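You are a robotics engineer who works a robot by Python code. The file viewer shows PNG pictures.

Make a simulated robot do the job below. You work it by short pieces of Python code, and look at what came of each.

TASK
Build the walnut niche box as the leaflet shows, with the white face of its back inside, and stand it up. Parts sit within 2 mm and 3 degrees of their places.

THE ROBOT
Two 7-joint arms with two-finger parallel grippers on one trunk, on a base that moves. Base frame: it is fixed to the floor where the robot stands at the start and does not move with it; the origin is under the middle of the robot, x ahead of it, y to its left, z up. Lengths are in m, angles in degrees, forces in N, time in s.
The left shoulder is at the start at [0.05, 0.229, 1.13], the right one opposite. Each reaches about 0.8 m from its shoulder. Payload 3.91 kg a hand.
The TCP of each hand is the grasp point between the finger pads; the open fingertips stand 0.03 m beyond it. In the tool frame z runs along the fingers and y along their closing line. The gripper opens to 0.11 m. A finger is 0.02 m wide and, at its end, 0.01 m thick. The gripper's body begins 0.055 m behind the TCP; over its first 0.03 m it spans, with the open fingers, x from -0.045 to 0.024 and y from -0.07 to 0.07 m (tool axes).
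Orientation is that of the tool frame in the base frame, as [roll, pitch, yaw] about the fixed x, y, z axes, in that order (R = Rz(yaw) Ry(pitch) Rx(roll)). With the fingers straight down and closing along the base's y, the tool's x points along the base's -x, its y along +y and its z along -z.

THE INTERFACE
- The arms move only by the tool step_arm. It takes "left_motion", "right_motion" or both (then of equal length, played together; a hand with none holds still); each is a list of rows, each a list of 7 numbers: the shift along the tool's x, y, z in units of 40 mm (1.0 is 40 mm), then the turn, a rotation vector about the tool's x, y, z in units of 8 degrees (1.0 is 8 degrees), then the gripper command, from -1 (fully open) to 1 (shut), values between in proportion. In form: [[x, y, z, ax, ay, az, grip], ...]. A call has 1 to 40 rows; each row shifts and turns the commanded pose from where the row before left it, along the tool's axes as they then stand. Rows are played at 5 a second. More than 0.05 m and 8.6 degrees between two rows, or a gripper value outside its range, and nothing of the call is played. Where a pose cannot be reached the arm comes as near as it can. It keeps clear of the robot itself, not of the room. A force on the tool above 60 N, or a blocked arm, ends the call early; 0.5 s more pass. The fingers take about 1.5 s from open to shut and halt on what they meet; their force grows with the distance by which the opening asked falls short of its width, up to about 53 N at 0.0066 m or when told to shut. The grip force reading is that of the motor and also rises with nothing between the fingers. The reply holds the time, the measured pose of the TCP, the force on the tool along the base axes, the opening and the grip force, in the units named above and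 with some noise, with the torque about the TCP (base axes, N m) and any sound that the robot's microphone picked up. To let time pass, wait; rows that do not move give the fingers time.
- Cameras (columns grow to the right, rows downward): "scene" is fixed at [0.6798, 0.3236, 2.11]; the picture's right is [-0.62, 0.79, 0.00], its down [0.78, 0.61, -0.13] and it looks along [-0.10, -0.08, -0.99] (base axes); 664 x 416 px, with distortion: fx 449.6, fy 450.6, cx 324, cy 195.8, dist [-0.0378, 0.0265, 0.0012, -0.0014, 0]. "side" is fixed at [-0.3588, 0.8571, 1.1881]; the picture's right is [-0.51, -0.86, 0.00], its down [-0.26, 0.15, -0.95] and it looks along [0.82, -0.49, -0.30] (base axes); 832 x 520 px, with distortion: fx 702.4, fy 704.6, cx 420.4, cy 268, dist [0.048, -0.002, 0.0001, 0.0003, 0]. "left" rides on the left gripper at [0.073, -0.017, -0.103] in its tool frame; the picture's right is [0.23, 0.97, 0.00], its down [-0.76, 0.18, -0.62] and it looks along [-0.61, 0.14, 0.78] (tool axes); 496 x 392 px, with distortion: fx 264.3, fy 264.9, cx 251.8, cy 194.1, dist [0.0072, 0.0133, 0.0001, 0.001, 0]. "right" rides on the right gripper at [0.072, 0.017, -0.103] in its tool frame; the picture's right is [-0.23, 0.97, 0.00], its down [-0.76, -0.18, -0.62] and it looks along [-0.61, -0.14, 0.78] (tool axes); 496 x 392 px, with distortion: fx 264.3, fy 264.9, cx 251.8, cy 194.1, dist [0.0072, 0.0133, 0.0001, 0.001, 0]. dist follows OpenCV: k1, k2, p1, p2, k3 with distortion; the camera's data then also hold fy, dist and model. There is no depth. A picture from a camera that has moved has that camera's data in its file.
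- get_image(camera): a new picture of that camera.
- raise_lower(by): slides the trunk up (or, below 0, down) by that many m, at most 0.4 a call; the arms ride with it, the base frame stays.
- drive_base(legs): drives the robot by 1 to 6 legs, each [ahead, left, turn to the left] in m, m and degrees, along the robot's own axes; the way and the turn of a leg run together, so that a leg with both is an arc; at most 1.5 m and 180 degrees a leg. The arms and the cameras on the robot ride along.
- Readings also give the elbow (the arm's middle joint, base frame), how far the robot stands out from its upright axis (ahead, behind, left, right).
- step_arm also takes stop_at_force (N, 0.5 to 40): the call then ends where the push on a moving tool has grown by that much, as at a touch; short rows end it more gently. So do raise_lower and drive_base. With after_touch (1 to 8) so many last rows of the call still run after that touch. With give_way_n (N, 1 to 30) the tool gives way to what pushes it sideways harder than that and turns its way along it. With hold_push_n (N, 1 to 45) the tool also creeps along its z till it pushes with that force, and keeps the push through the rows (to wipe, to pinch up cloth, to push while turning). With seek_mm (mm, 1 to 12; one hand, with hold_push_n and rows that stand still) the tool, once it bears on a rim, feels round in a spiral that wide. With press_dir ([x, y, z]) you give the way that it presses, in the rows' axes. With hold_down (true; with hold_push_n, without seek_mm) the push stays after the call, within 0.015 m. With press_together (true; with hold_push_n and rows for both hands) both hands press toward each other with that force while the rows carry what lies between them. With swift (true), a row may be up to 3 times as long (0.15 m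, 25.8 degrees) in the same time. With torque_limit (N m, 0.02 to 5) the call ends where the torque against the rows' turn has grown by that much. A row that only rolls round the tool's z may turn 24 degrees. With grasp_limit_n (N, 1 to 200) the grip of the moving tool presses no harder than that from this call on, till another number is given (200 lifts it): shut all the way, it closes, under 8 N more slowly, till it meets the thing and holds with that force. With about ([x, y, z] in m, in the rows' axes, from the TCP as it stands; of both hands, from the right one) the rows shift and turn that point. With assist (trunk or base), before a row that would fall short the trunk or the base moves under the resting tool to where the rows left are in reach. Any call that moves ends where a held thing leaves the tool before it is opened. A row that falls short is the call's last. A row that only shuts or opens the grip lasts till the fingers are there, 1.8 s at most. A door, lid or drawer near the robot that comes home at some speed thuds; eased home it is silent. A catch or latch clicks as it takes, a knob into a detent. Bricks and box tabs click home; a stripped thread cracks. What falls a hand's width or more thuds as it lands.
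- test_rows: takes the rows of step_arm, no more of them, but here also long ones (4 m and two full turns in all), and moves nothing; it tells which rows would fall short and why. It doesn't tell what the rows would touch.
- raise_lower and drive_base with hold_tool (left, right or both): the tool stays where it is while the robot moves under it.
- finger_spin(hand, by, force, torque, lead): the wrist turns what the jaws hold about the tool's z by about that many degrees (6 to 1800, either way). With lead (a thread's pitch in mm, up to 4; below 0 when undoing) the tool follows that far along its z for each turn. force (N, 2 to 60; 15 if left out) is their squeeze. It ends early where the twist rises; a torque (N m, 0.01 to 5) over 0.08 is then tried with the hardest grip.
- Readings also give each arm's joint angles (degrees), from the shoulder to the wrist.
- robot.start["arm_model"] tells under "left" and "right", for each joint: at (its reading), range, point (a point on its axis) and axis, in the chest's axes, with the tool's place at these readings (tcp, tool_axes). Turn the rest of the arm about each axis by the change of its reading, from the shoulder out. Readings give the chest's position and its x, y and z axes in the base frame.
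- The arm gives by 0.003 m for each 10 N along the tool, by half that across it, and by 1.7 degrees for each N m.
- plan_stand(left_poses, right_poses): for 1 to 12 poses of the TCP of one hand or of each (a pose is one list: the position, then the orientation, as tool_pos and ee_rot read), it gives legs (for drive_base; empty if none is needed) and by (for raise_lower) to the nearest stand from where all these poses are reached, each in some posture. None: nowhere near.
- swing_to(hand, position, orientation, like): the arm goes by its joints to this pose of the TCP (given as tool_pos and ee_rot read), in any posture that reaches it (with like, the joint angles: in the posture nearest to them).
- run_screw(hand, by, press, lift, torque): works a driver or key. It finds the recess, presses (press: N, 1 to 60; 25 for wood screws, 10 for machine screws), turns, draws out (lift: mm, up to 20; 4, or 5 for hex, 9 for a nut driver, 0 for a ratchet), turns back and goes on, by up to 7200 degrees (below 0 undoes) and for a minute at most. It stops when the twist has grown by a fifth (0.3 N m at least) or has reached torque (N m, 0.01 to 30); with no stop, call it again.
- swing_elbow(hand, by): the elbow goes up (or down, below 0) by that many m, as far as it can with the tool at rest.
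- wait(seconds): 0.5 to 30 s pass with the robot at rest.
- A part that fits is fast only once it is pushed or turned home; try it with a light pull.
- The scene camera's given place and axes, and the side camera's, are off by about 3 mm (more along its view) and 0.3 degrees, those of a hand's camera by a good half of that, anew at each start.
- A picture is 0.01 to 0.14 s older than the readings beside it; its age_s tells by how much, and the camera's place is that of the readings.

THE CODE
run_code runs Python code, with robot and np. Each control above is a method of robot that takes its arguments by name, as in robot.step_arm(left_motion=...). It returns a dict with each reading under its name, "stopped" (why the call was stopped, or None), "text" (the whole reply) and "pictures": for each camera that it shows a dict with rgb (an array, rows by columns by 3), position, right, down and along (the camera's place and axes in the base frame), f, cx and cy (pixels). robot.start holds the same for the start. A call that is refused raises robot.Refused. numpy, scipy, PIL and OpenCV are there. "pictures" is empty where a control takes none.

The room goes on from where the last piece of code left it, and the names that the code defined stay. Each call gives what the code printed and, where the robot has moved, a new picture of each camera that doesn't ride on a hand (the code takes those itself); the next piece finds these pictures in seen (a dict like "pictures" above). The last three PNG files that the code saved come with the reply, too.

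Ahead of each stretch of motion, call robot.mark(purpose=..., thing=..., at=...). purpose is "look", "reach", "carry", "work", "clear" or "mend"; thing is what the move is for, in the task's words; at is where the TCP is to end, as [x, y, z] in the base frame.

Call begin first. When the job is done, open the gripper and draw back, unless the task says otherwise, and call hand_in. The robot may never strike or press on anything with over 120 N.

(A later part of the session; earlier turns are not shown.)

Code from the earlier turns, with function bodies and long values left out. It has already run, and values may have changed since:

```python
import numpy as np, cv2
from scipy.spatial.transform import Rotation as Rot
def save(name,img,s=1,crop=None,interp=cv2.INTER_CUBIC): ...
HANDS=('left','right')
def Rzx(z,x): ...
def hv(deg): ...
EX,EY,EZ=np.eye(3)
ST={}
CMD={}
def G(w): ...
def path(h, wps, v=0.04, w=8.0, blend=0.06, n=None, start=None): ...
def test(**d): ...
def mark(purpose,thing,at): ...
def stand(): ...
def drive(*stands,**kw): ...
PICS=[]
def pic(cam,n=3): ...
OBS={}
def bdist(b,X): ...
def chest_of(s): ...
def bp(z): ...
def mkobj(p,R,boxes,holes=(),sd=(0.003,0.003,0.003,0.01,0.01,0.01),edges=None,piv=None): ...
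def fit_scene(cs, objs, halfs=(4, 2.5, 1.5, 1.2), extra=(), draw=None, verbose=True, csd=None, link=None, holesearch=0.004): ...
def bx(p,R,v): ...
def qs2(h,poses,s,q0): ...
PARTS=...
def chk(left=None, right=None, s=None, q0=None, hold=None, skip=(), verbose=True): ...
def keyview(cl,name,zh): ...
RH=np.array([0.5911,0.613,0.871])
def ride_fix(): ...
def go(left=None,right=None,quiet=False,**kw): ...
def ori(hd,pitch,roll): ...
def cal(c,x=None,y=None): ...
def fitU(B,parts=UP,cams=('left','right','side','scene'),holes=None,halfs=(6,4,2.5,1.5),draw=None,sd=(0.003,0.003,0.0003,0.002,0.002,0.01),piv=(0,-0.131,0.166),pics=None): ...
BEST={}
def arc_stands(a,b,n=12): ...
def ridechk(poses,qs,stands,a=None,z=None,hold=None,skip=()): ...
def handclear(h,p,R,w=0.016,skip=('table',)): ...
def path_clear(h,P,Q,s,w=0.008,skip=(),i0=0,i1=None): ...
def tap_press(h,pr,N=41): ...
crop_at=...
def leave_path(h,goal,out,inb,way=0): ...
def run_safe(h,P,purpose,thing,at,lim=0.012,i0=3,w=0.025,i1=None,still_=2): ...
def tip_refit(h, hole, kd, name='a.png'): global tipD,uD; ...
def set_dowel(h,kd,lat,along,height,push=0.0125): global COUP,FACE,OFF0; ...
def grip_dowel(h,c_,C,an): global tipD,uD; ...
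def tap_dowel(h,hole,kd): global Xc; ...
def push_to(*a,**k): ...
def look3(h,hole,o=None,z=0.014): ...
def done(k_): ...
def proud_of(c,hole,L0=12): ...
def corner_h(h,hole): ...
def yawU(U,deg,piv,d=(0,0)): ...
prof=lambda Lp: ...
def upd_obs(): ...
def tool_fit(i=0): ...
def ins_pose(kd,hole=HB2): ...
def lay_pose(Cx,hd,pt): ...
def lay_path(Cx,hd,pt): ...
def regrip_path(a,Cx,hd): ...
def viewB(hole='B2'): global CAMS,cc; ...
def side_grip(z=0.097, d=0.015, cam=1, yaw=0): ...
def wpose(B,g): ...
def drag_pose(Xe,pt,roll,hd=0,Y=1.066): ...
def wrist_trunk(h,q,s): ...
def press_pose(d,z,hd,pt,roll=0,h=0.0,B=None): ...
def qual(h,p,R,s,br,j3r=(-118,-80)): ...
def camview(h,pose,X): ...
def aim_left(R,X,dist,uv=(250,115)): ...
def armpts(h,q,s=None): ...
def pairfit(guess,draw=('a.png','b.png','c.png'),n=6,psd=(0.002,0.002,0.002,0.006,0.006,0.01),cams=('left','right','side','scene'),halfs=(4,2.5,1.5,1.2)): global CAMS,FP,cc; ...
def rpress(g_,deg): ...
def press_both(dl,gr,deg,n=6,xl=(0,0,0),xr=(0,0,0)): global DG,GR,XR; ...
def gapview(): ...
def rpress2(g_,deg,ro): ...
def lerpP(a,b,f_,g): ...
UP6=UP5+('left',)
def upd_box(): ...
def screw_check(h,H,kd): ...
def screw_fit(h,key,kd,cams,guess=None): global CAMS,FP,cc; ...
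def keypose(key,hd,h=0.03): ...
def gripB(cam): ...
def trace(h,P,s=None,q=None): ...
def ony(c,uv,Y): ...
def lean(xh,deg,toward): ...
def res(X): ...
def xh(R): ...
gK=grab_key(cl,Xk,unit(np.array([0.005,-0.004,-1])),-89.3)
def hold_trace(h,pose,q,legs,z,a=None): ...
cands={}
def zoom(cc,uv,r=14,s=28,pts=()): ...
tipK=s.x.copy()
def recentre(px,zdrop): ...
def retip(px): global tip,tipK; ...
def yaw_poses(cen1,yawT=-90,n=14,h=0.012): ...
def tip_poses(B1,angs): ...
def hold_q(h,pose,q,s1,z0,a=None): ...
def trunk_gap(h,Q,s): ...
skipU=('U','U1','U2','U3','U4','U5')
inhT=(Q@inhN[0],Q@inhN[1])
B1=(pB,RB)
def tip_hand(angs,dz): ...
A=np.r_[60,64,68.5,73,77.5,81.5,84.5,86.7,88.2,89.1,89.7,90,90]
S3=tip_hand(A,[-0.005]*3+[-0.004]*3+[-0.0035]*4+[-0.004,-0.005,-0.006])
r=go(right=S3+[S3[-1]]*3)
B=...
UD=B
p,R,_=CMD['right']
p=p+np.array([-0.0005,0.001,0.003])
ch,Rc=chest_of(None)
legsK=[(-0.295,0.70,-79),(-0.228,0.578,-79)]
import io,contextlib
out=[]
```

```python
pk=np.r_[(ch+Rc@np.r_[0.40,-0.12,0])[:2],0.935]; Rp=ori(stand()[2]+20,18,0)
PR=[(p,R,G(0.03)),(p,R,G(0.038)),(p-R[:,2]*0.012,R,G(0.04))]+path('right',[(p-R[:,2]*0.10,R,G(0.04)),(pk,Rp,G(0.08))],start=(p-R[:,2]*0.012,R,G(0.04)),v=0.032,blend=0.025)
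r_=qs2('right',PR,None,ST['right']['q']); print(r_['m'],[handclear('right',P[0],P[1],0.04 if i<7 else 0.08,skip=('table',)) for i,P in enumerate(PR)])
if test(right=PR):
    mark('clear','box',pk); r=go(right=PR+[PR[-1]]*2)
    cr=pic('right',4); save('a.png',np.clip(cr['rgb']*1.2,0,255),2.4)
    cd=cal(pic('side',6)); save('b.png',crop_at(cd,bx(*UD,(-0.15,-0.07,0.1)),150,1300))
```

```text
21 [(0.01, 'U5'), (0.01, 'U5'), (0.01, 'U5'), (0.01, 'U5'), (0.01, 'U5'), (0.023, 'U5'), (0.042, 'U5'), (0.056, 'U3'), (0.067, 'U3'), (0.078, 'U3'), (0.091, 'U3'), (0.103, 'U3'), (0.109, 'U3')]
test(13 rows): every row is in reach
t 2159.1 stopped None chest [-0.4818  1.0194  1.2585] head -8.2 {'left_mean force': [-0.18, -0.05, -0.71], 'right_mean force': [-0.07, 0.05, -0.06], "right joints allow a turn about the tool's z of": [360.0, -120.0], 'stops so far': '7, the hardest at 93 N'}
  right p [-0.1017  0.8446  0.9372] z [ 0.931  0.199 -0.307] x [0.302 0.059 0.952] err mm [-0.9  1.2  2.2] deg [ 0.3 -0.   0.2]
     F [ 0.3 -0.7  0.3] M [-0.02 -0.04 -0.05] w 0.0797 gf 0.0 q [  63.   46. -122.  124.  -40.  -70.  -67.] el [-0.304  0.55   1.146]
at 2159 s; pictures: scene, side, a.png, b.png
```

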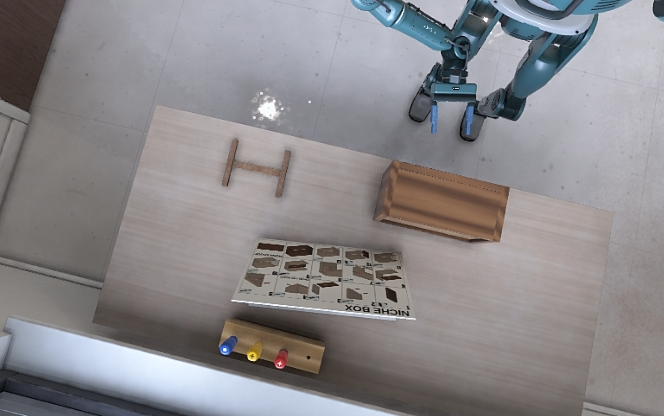

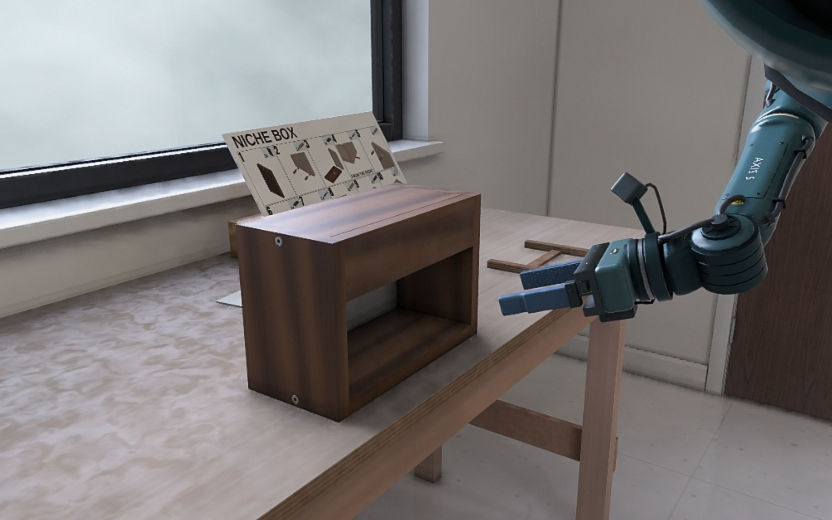

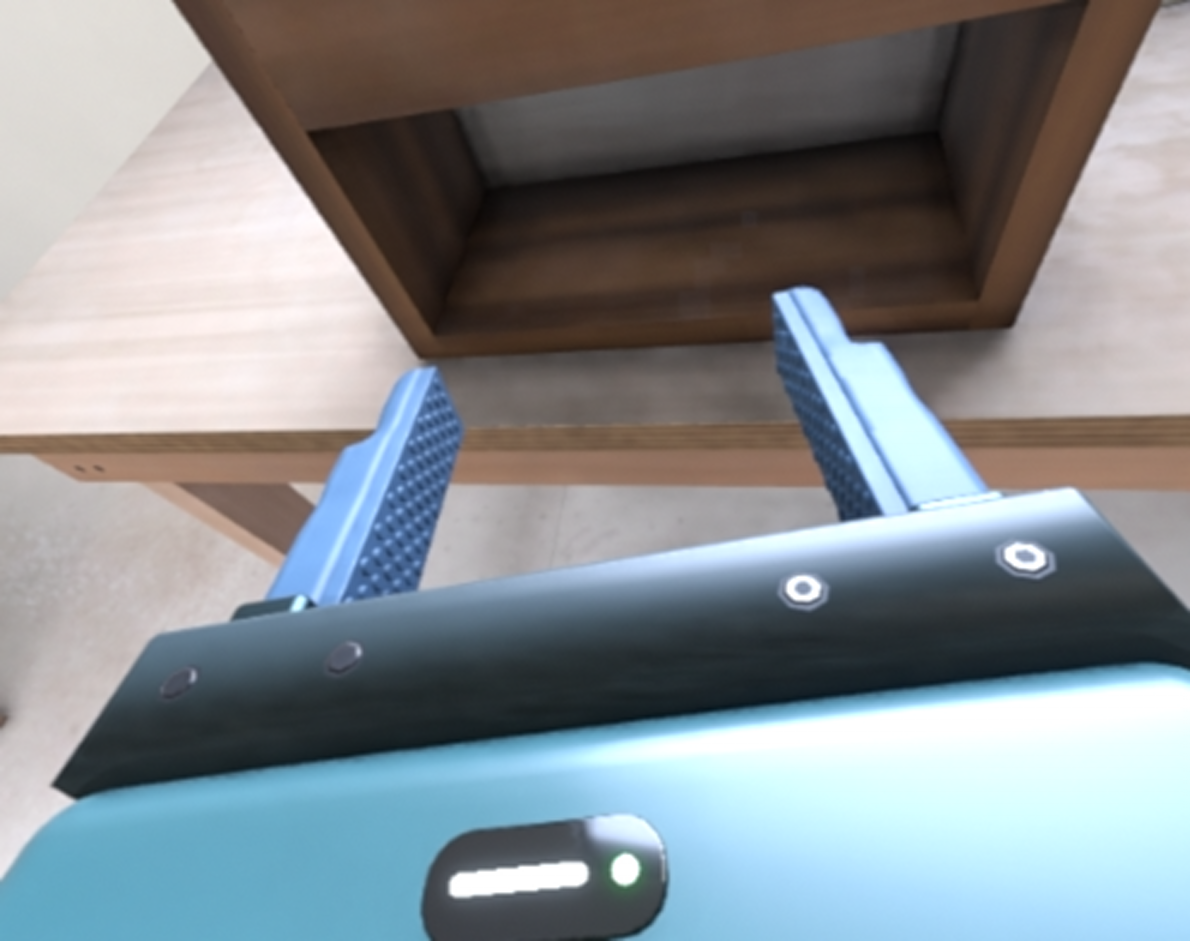

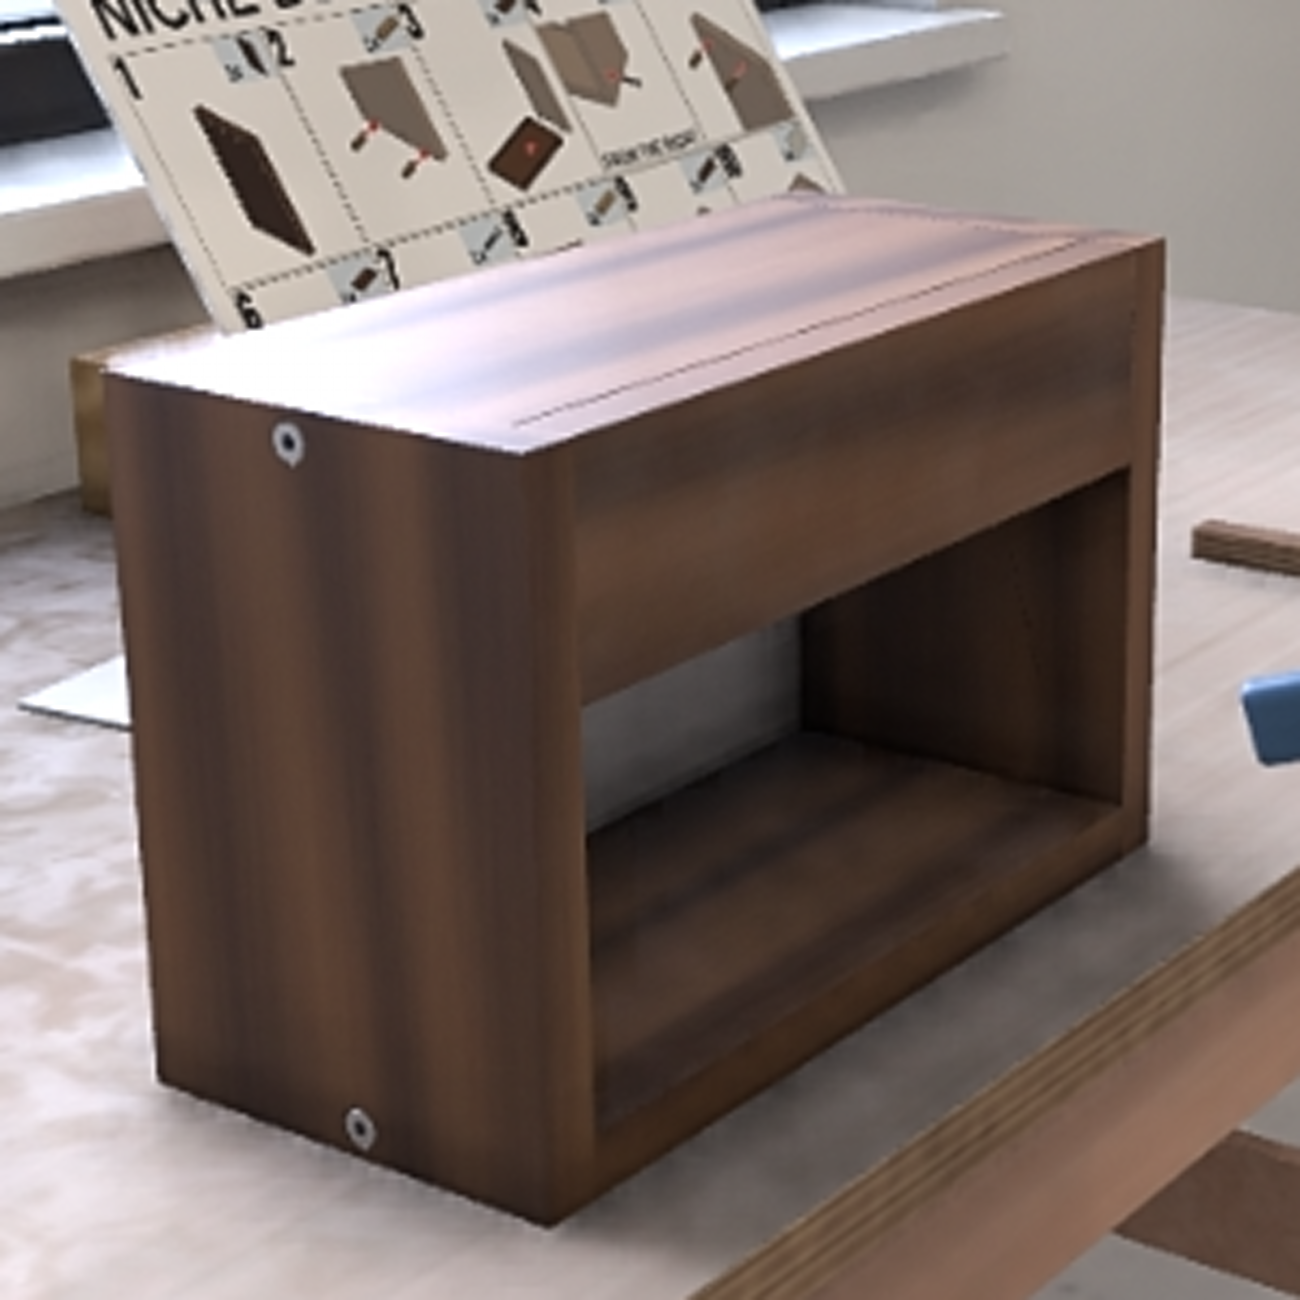

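```python
picsF=[cr,pic('side',8),pic('scene',8)]
B,cs_,cc=fitU(UD,parts=UP6,holes=[],pics=picsF,halfs=(4,2.5,1.5,1.2),piv=(-0.132,-0.07,0.1),sd=(0.003,0.003,0.001,0.005,0.005,0.02))
UD=B; upd_box(); print('up axis',UD[1][:,2].round(4))
for nm in ('left','side','rail','top','bottom'):
    lo,hi=np.array(PARTS[nm]); cen=(lo+hi)/2
    Ao=mkobj(*UD,[PARTS[n] for n in UP6 if n!=nm],piv=(-0.132,-0.07,0.1),sd=(0.002,0.002,0.001,0.003,0.003,0.005)); Bo=mkobj(*UD,[PARTS[nm]],piv=tuple(cen),sd=(0.003,0.003,0.003,0.03,0.03,0.03))
    with contextlib.redirect_stdout(io.StringIO()) as b_: FP,_=fit_scene(picsF,{'A':Ao,'B':Bo},halfs=(2.5,1.5,1.2))
    (pa,Ra),(pb,Rb)=FP['A'],FP['B']
    print(nm,'mm',((Ra.T@(pb+Rb@cen-pa)-cen)*1e3).round(1),'deg',Rot.from_matrix(Ra.T@Rb).as_rotvec(degrees=True).round(2),'|',[l for l in b_.getvalue().splitlines() if l.startswith('B ') or 'fits' in l])
m=ridechk({h:CMD[h] for h in HANDS},{h:ST[h]['q'] for h in HANDS},legsK)
print(np.round(arc_stands(stand(),legsK[0],6),3))
```

```text
U moved [0.6 0.3 0.2] [ 0.06 -0.14 -0.01] sd [0.6 0.6 0.5] [0.03 0.04 0.04]
 cams [('right', [0.3, -0.0, -0.1]), ('side', [-0.1, 0.3, -0.3]), ('scene', [-0.4, -0.3, 0.3])]
 fits [('right', 'U', 96, 0.3), ('side', 'U', 175, 0.4), ('scene', 'U', 82, 0.9)]
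up axis [ 0.0012 -0.0012  1.    ]
left mm [ 0.2  0.3 -0.1] deg [ 0.05 -0.06 -0.01] | ['B moved [ 0.  -0.1  0.1] [-0.05 -0.05  0.01] sd [0.5 0.6 0.5] [0.07 0.07 0.09]', " fits [('right', 'A', 70, 0.2), ('right', 'B', 24, 0.2), ('side', 'A', 128, 0.7), ('side', 'B', 47, 0.2), ('scene', 'A', 73, 1.0), ('scene', 'B', 9, 0.3)]"]
side mm [-0.4 -0.3 -0.7] deg [ 0.08 -0.01 -0.11] | ['B moved [-0.3  0.2 -0.6] [-0.   -0.09 -0.1 ] sd [0.6 0.6 0.6] [0.12 0.14 0.24]', " fits [('right', 'A', 74, 0.2), ('right', 'B', 22, 0.2), ('side', 'A', 138, 0.5), ('side', 'B', 28, 0.4), ('scene', 'A', 69, 1.0), ('scene', 'B', 13, 0.5)]"]
rail mm [-0.2 -0.5  0.7] deg [ 0.21 -0.14 -0.1 ] | ['B moved [-0.6  0.2  0.5] [-0.14 -0.27 -0.1 ] sd [0.6 0.7 0.5] [0.08 0.23 0.14]', " fits [('right', 'A', 71, 0.2), ('right', 'B', 26, 0.2), ('side', 'A', 130, 0.3), ('side', 'B', 38, 0.4), ('scene', 'A', 66, 0.8), ('scene', 'B', 16, 1.6)]"]
top mm [-0.   1.   0.2] deg [-0.49  0.12 -0.07] | ['B moved [0.7 0.1 0.3] [ 0.08  0.5  -0.07] sd [0.6 0.7 0.5] [0.08 0.09 0.14]', " fits [('right', 'A', 96, 0.3), ('side', 'A', 142, 0.3), ('side', 'B', 29, 0.5), ('scene', 'A', 50, 0.9), ('scene', 'B', 29, 1.1)]"]
bottom mm [ 0.3 -0.7 -0.8] deg [-0.96 -0.08 -0.14] | ['B moved [-0.5 -0.3 -0.6] [-0.1   0.9  -0.14] sd [0.6 0.8 0.7] [0.14 0.47 0.14]', " fits [('right', 'A', 72, 0.2), ('right', 'B', 22, 0.2), ('side', 'A', 147, 0.6), ('side', 'B', 25, 0.3), ('scene', 'A', 68, 0.9), ('scene', 'B', 14, 1.0)]"]
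 ride {'larm': (0.174, 'u:leaflet'), 'lhand': (0.241, 'h:leaflet'), 'lfinger': (0.164, 'f:leaflet'), 'rarm': (0.217, 'w:U3'), 'rhand': (0.177, 'h:U'), 'rfinger': (0.104, 'f:U3')}
[[ -0.425   0.986 -20.014]
 [ -0.376   0.942 -31.811]
 [ -0.337   0.889 -43.608]
 [ -0.31    0.83  -55.405]
 [ -0.296   0.766 -67.203]
 [ -0.295   0.7   -79.   ]]
at 2159 s; pictures: none, as the robot has not moved
```

```python
mark('carry','hex key',RH+EZ*0.065); r=drive(*legsK); ride_fix(); print(stand())
```

```text
t 2163.8 stopped None chest [-0.2258  0.5768  1.2595] head -78.9 {'stops so far': '7, the hardest at 93 N', 'cut short': 'leg 1'}
  left p [0.3562 0.2874 1.2498] z [ 0.456 -0.277 -0.846] x [-0.774 -0.592 -0.223] err mm [ 0.2  5.9 -1.6] deg [-0.2 -0.   0.2]
     F [-0.5  0.  -0.8] M [0.   0.   0.01] w 0.0753 gf 51.3 q [ 111.   87.  -83.  110. -110.  104.  -53.] el [0.318 0.604 1.274]
  right p [-0.2638  0.1619  0.9351] z [ 0.493 -0.815 -0.306] x [ 0.155 -0.264  0.952] err mm [ 2.2  2.6 -0.7] deg [-0.1 -0.3  0. ]
     F [-0.2 -0.2  0.3] M [ 0.02  0.   -0.03] w 0.0797 gf 0.0 q [  63.   46. -122.  123.  -40.  -70.  -67.] el [-0.609  0.252  1.147]
(np.float64(-0.22580020894542083), np.float64(0.5767858476969744), np.float64(-78.9277590733739))
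at 2164 s; pictures: scene, side
```

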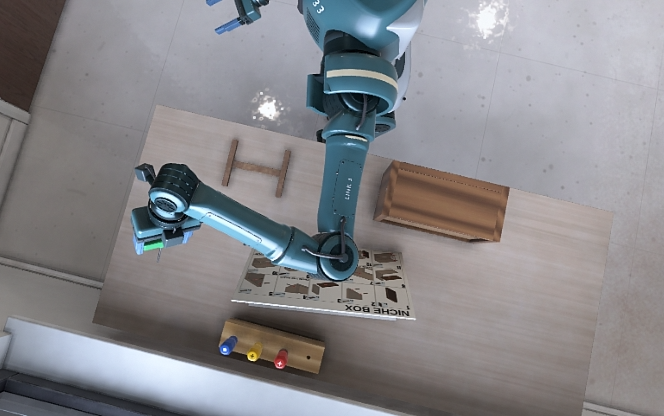

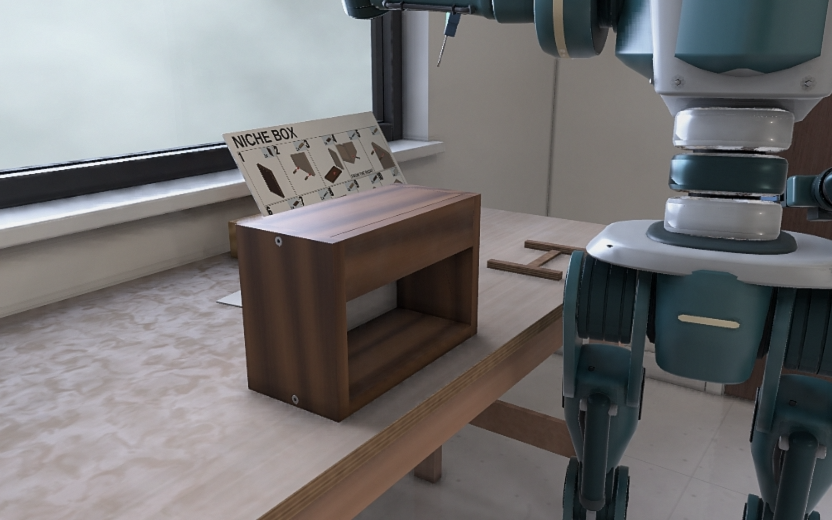

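```python
Rk=Rzx(-EZ,hv(-89.5)); ov=(RH+EZ*0.012-Rk@tipK,Rk,1.)
PL=path('left',[(np.array([0.50,0.52,1.235]),lean(-102,12,-15),1.),(np.array([0.575,0.605,1.15]),Rk,1.),(ov[0]+EZ*0.045,Rk,1.),ov],v=0.035,blend=0.04)
r_=qs2('left',PL,None,ST['left']['q']); pc_=path_clear('left',PL,r_['Q'],None,w=0.075,skip=('key',)); print(r_['m'],r_['q'].round(0),pc_)
tc=[min((round(float(bdist(b,(P[0]+P[1]@tipK)[None]).min()),3),n) for n,b in OBS.items() if n!='key') for P in PL]; print(tc)
if pc_[0]>0.02 and min(tc)[0]>0.008 and test(left=PL):
    mark('carry','hex key',ov[0]-EZ*0.075); r=go(left=PL+[ov]*2)
    cl=pic('left',4); f,c,tip,tR=keyview(cl,'a.png',RH[2]); print(tip); save('b.png',cl['rgb'],2)
```

```text
9 [ 54. 101. -92.  40. -56.  72. -77.] (0.04, 'drivers', 15)
[(0.17, 'leaflet'), (0.135, 'leaflet'), (0.102, 'leaflet'), (0.074, 'leaflet'), (0.058, 'leaflet'), (0.059, 'leaflet'), (0.066, 'leaflet'), (0.075, 'leaflet'), (0.082, 'leaflet'), (0.082, 'drivers'), (0.058, 'drivers'), (0.042, 'drivers'), (0.038, 'drivers'), (0.042, 'drivers'), (0.045, 'drivers'), (0.028, 'rack'), (0.011, 'rack')]
test(17 rows): every row is in reach
t 2168.3 stopped None chest [-0.2257  0.5794  1.2583] head -78.9 {'left_mean force': [0.03, 0.0, -0.99], 'right_mean force': [-0.28, 0.2, -0.02], "left joints allow a turn about the tool's z of": [100.0, -240.0], 'stops so far': '7, the hardest at 93 N'}
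  left p [0.5902 0.615  1.0103] z [ 0.005 -0.002 -1.   ] x [ 0.006 -1.     0.002] err mm [-0.9  1.8  0.9] deg [-0.1 -0.3 -0.2]
     F [-0.2 -0.4 -1.8] M [0.02 0.   0.01] w 0.0753 gf 51.9 q [  81.  102. -103.   42.  -72.   77.  -73.] el [0.302 0.678 1.263]
[0.5904 0.6152 0.8846]
at 2168 s; pictures: scene, side, a.png, b.png
```

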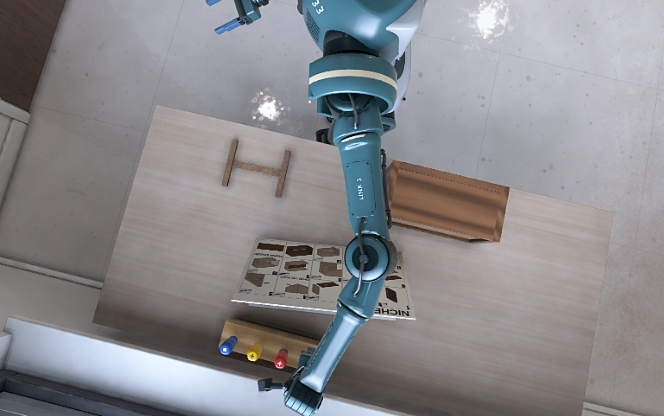

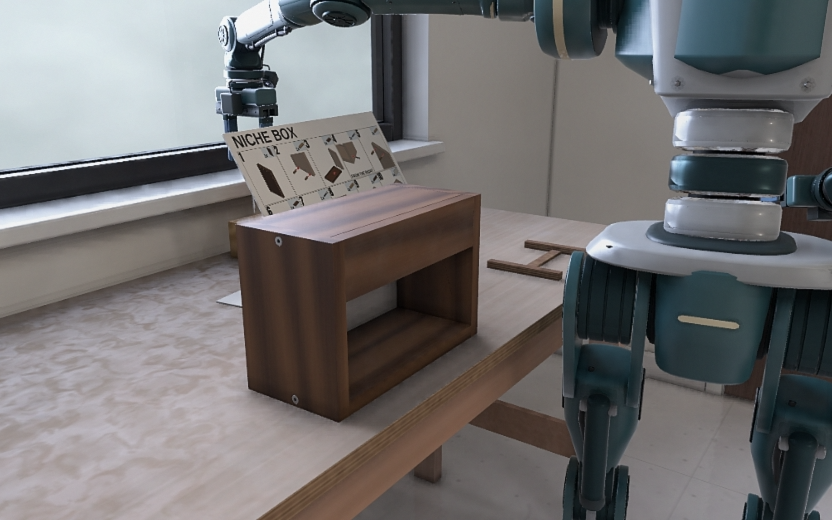

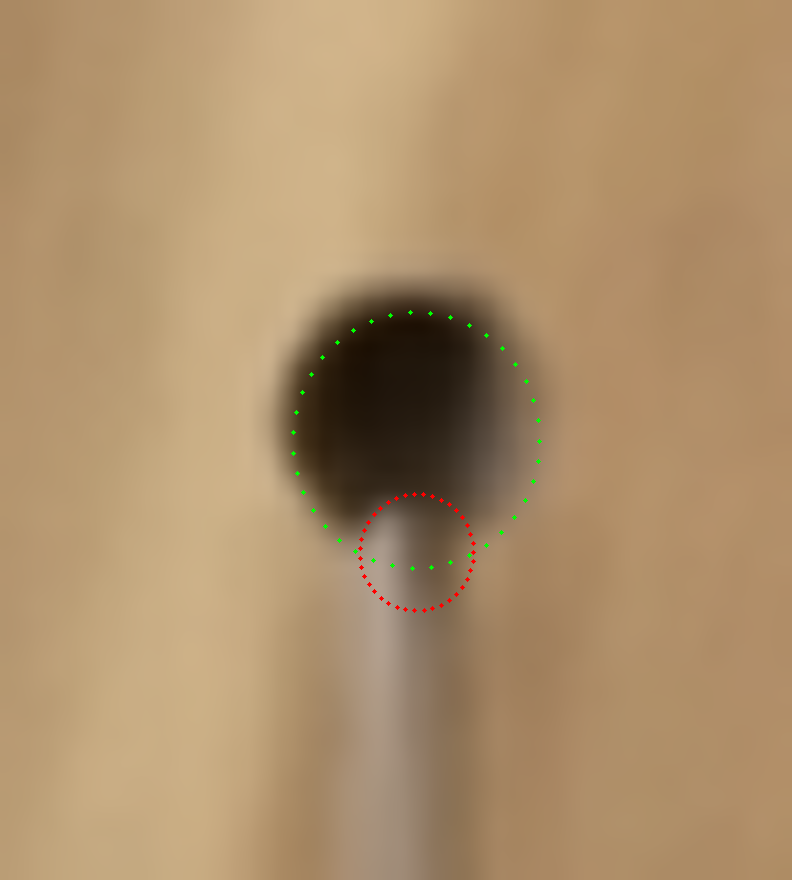

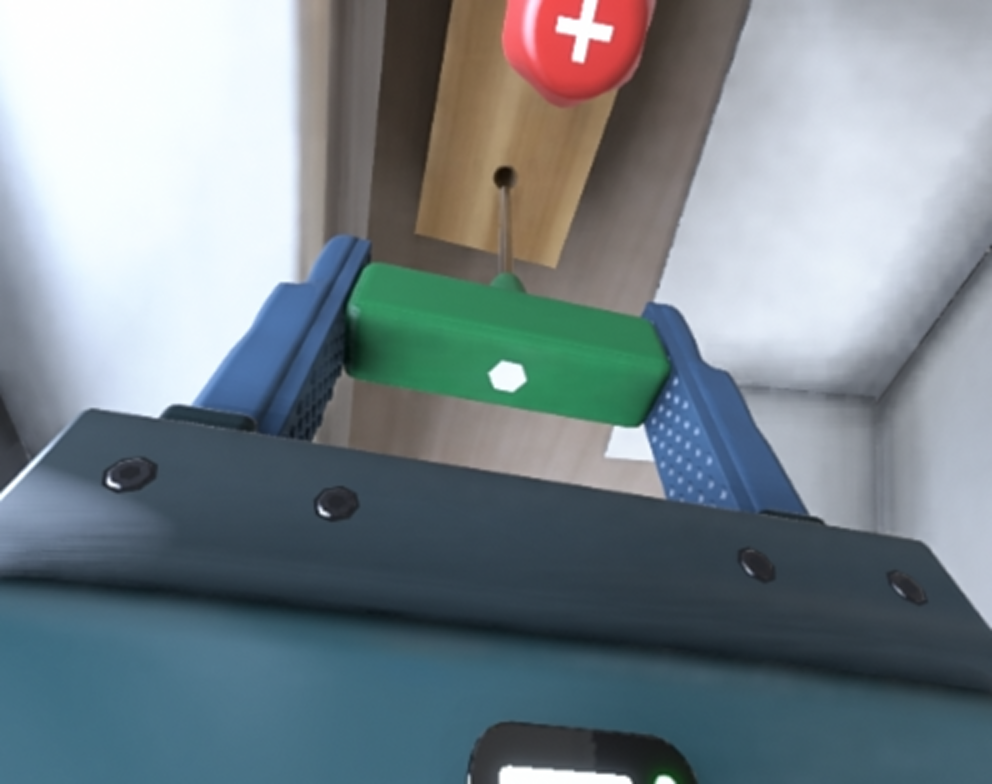

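```python
retip((406,552)); d=recentre((410,420),tip[2]-RH[2]); p,R,_=CMD['left']; p=p+d
zs=[1.006,0.998,0.988,0.976,0.964,0.952,0.942,0.936,0.9325,0.9305,0.929]
PL=[(np.r_[p[:2],z_],R,1.) for z_ in zs]
if test(left=PL):
    r=go(left=PL,stop_at_force=4); print(gK[0])
    cl=pic('left',4); save('a.png',cl['rgb'],2)
```

```text
tipK [ 0.0002 -0.0004  0.1264]
d [ 0.0349 -0.845   0.    ]
test(11 rows): every row is in reach
t 2172.6 stopped stopped in row 11 (left hand): the force on the tool changed by as much as was asked; the commanded pose now lies on the row's line, as far along as the tool got chest [-0.2259  0.5794  1.2583] head -78.9 {"left joints allow a turn about the tool's z of": [80.0, -250.0], 'stops so far': '7, the hardest at 93 N', 'stopped in row 11 (left hand)': "the force on the tool changed by as much as was asked; the commanded pose now lies on the row's line, as far along as the tool got"}
  left p [0.5919 0.6127 0.9308] z [ 0.007 -0.002 -1.   ] x [ 0.006 -1.     0.002] err mm [0. 0. 0.] deg [0. 0. 0.]
     F [0.1 0.6 0.6] M [ 0.   -0.02  0.01] w 0.0753 gf 52.4 q [  77.   90. -138.   31.  -33.   63.  -85.] el [0.315 0.627 1.242]
[0.59   0.6117 0.9324]
at 2173 s; pictures: scene, side, a.png
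```

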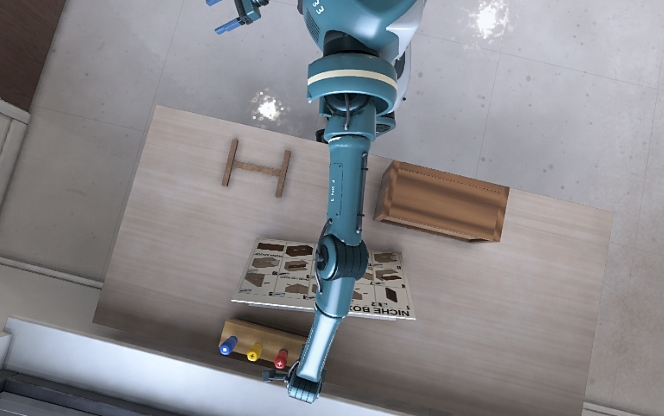

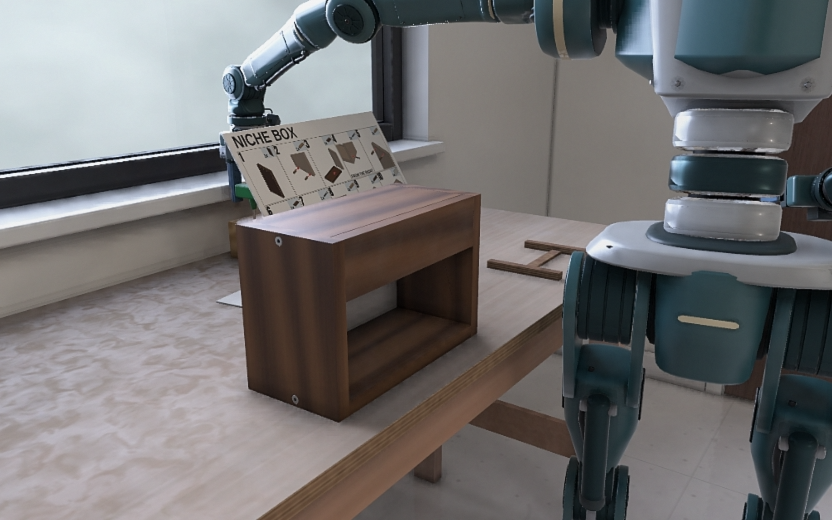

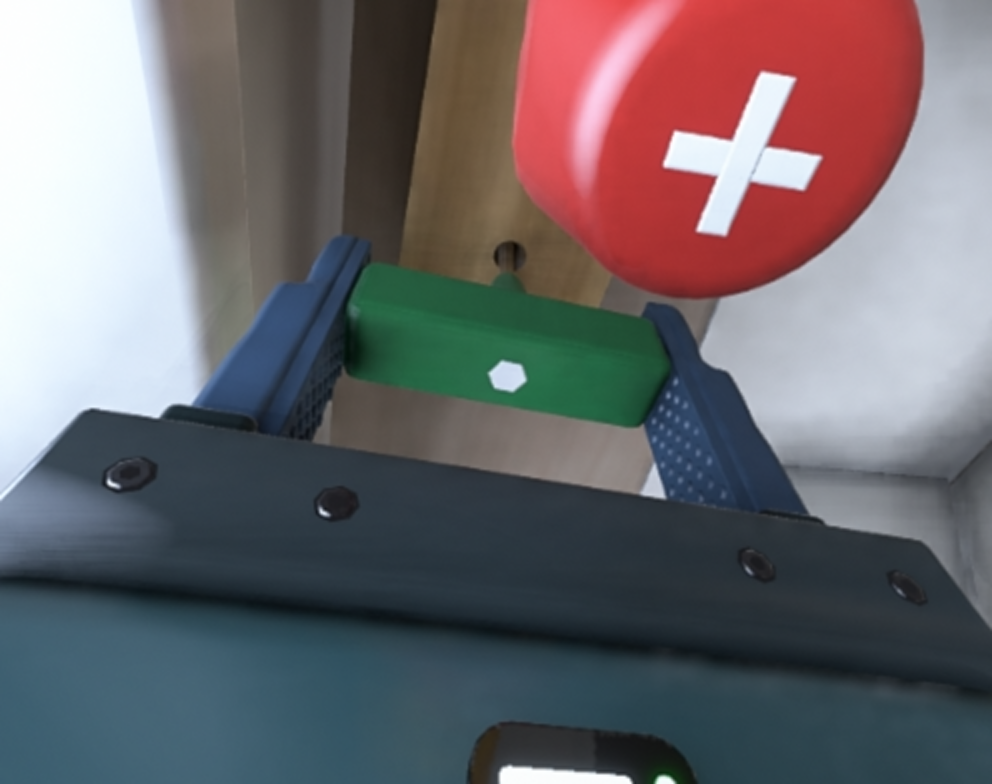

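```python
p,R,_=CMD['left']; p=p+np.array([-0.0008,0.0004,0.0005]); g_=G(0.087)
endL=(np.array([0.44,0.47,1.20]),lean(-88,20,-20),G(0.10))
P0=[(p,R,g_)]*3
PL=[(p+EZ*0.006,R,g_),(p+EZ*0.022,R,g_)]+path('left',[(p+EZ*0.085,R,g_),(np.array([0.555,0.585,1.13]),lean(-89,6,-10),G(0.095)),endL],start=(p+EZ*0.022,R,g_),v=0.035,blend=0.035)
r_=qs2('left',PL,None,ST['left']['q']); pc_=[path_clear('left',PL,r_['Q'],None,w=0.09,skip=('key',),i0=i,i1=i+1)[:2] for i in range(len(PL))]; print(r_['m'],pc_)
if min(pc_)[0]>0.003 and min(pc_[4:])[0]>0.025 and test(left=P0+PL):
    mark('clear','hex key',endL[0]); r=go(left=P0)
    if r['left_grip_width']>0.083:
        r=go(left=PL+[PL[-1]]*2)
        cl=pic('left',4); save('a.png',cl['rgb'],2.2)
        cs=pic('scene',6); i0=[P for P in PICS if P['name']=='scene'][0]
        save('b.png',np.hstack([cv2.resize(np.clip(x['rgb'][90:416,80:630],0,255).astype(np.uint8),None,fx=1.8,fy=1.8,interpolation=cv2.INTER_CUBIC) for x in (robot.start['pictures']['scene'],cs)]))
```

```text
20 [(0.007, 'sill'), (0.013, 'sill'), (0.014, 'sill'), (0.04, 'sill'), (0.037, 'drivers'), (0.045, 'drivers'), (0.062, 'leaflet'), (0.056, 'leaflet'), (0.051, 'leaflet'), (0.049, 'leaflet'), (0.056, 'leaflet'), (0.071, 'leaflet'), (0.09, 'leaflet'), (0.1, 'leaflet')]
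test(17 rows): every row is in reach
t 2173.4 stopped None chest [-0.2258  0.5793  1.2583] head -78.9 {'left_mean force': [0.52, 0.04, 0.16], 'right_mean force': [-0.05, 0.15, 0.19], "left joints allow a turn about the tool's z of": [90.0, -250.0], 'stops so far': '7, the hardest at 93 N'}
  left p [0.5898 0.6133 0.931 ] z [ 0.007 -0.002 -1.   ] x [ 0.006 -1.     0.002] err mm [-1.2  0.2 -0.3] deg [0. 0. 0.]
     F [-0.1  0.3 -0.3] M [ 0.02 -0.01  0.  ] w 0.0876 gf 0.2 q [  78.   91. -137.   32.  -35.   63.  -84.] el [0.316 0.633 1.242]
t 2177.4 stopped None chest [-0.2247  0.5789  1.2573] head -78.9 {'left_mean force': [-0.1, -0.14, 0.12], 'right_mean force': [0.01, 0.1, -0.26], "left joints allow a turn about the tool's z of": [150.0, -190.0], 'stops so far': '7, the hardest at 93 N'}
  left p [0.4425 0.4681 1.2019] z [ 0.317 -0.121 -0.941] x [ 0.014 -0.991  0.132] err mm [ 2.5 -1.9  1.9] deg [-0.2  0.2  0. ]
     F [ 0.8  0.2 -0.2] M [ 0.01 -0.02 -0.01] w 0.0992 gf 0.0 q [ 70. 121. -58. 106. -90.  88. -21.] el [0.254 0.755 1.318]
at 2177 s; pictures: scene, side, a.png, b.png
```

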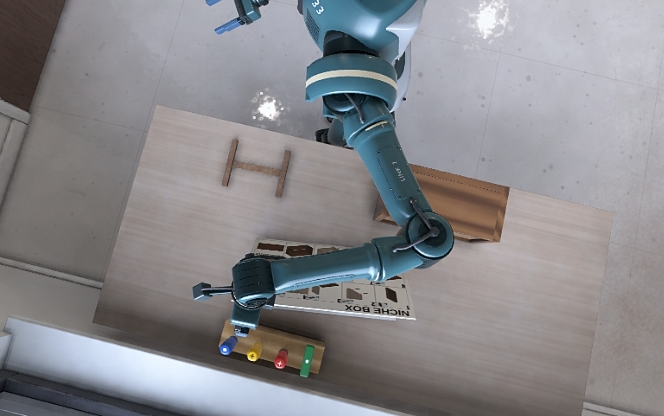

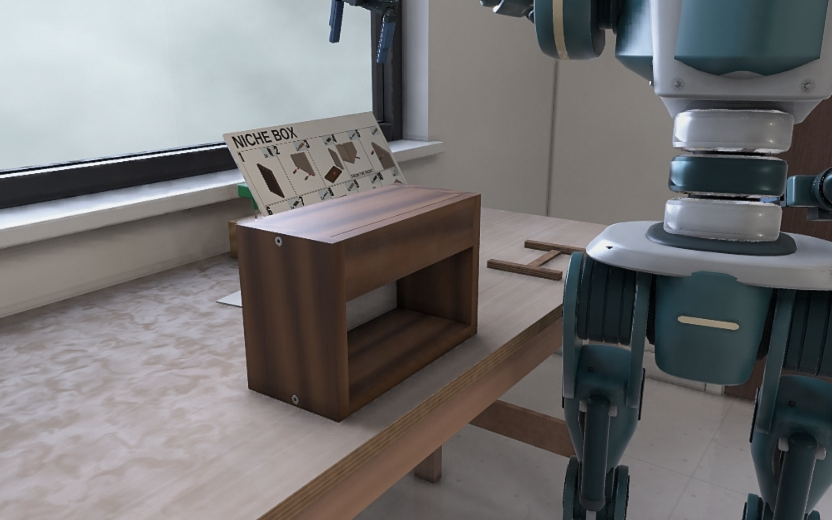

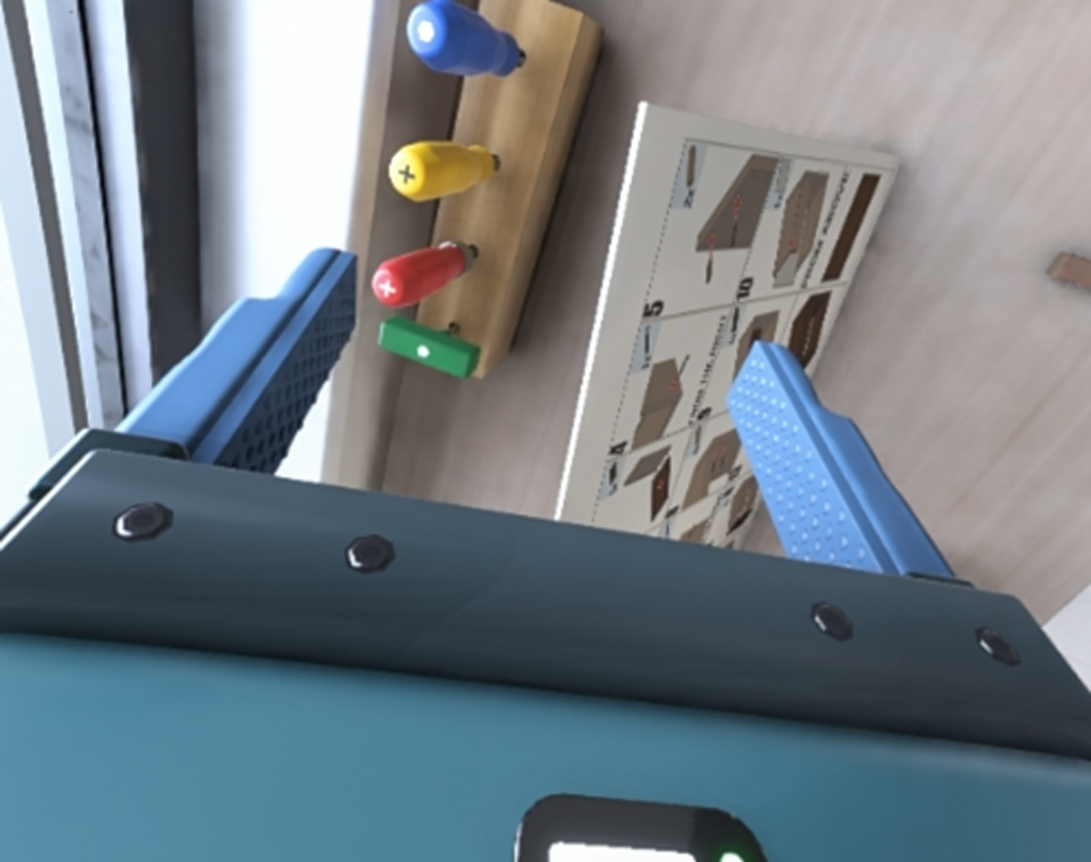

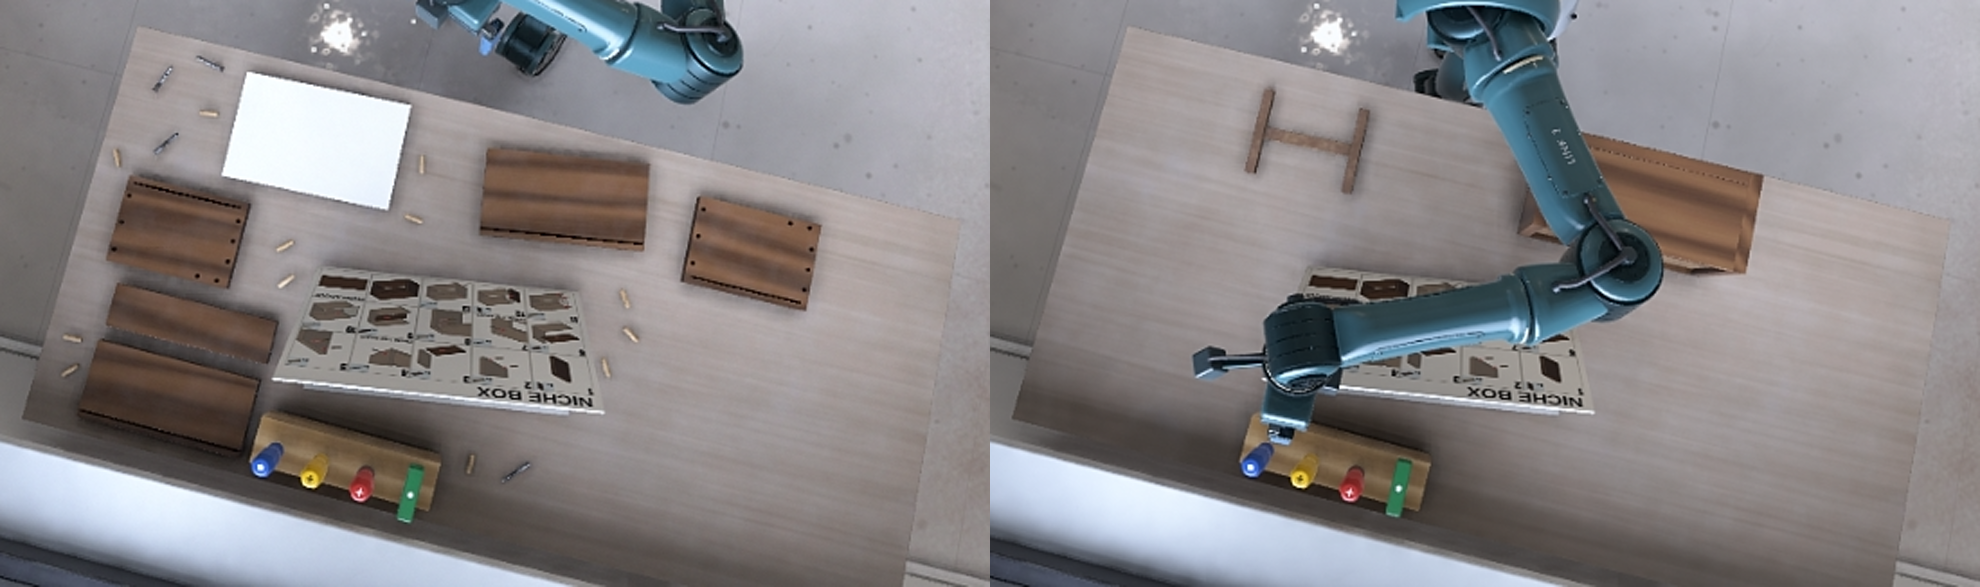

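Request:
hand_in()

```text
Handed in.
```

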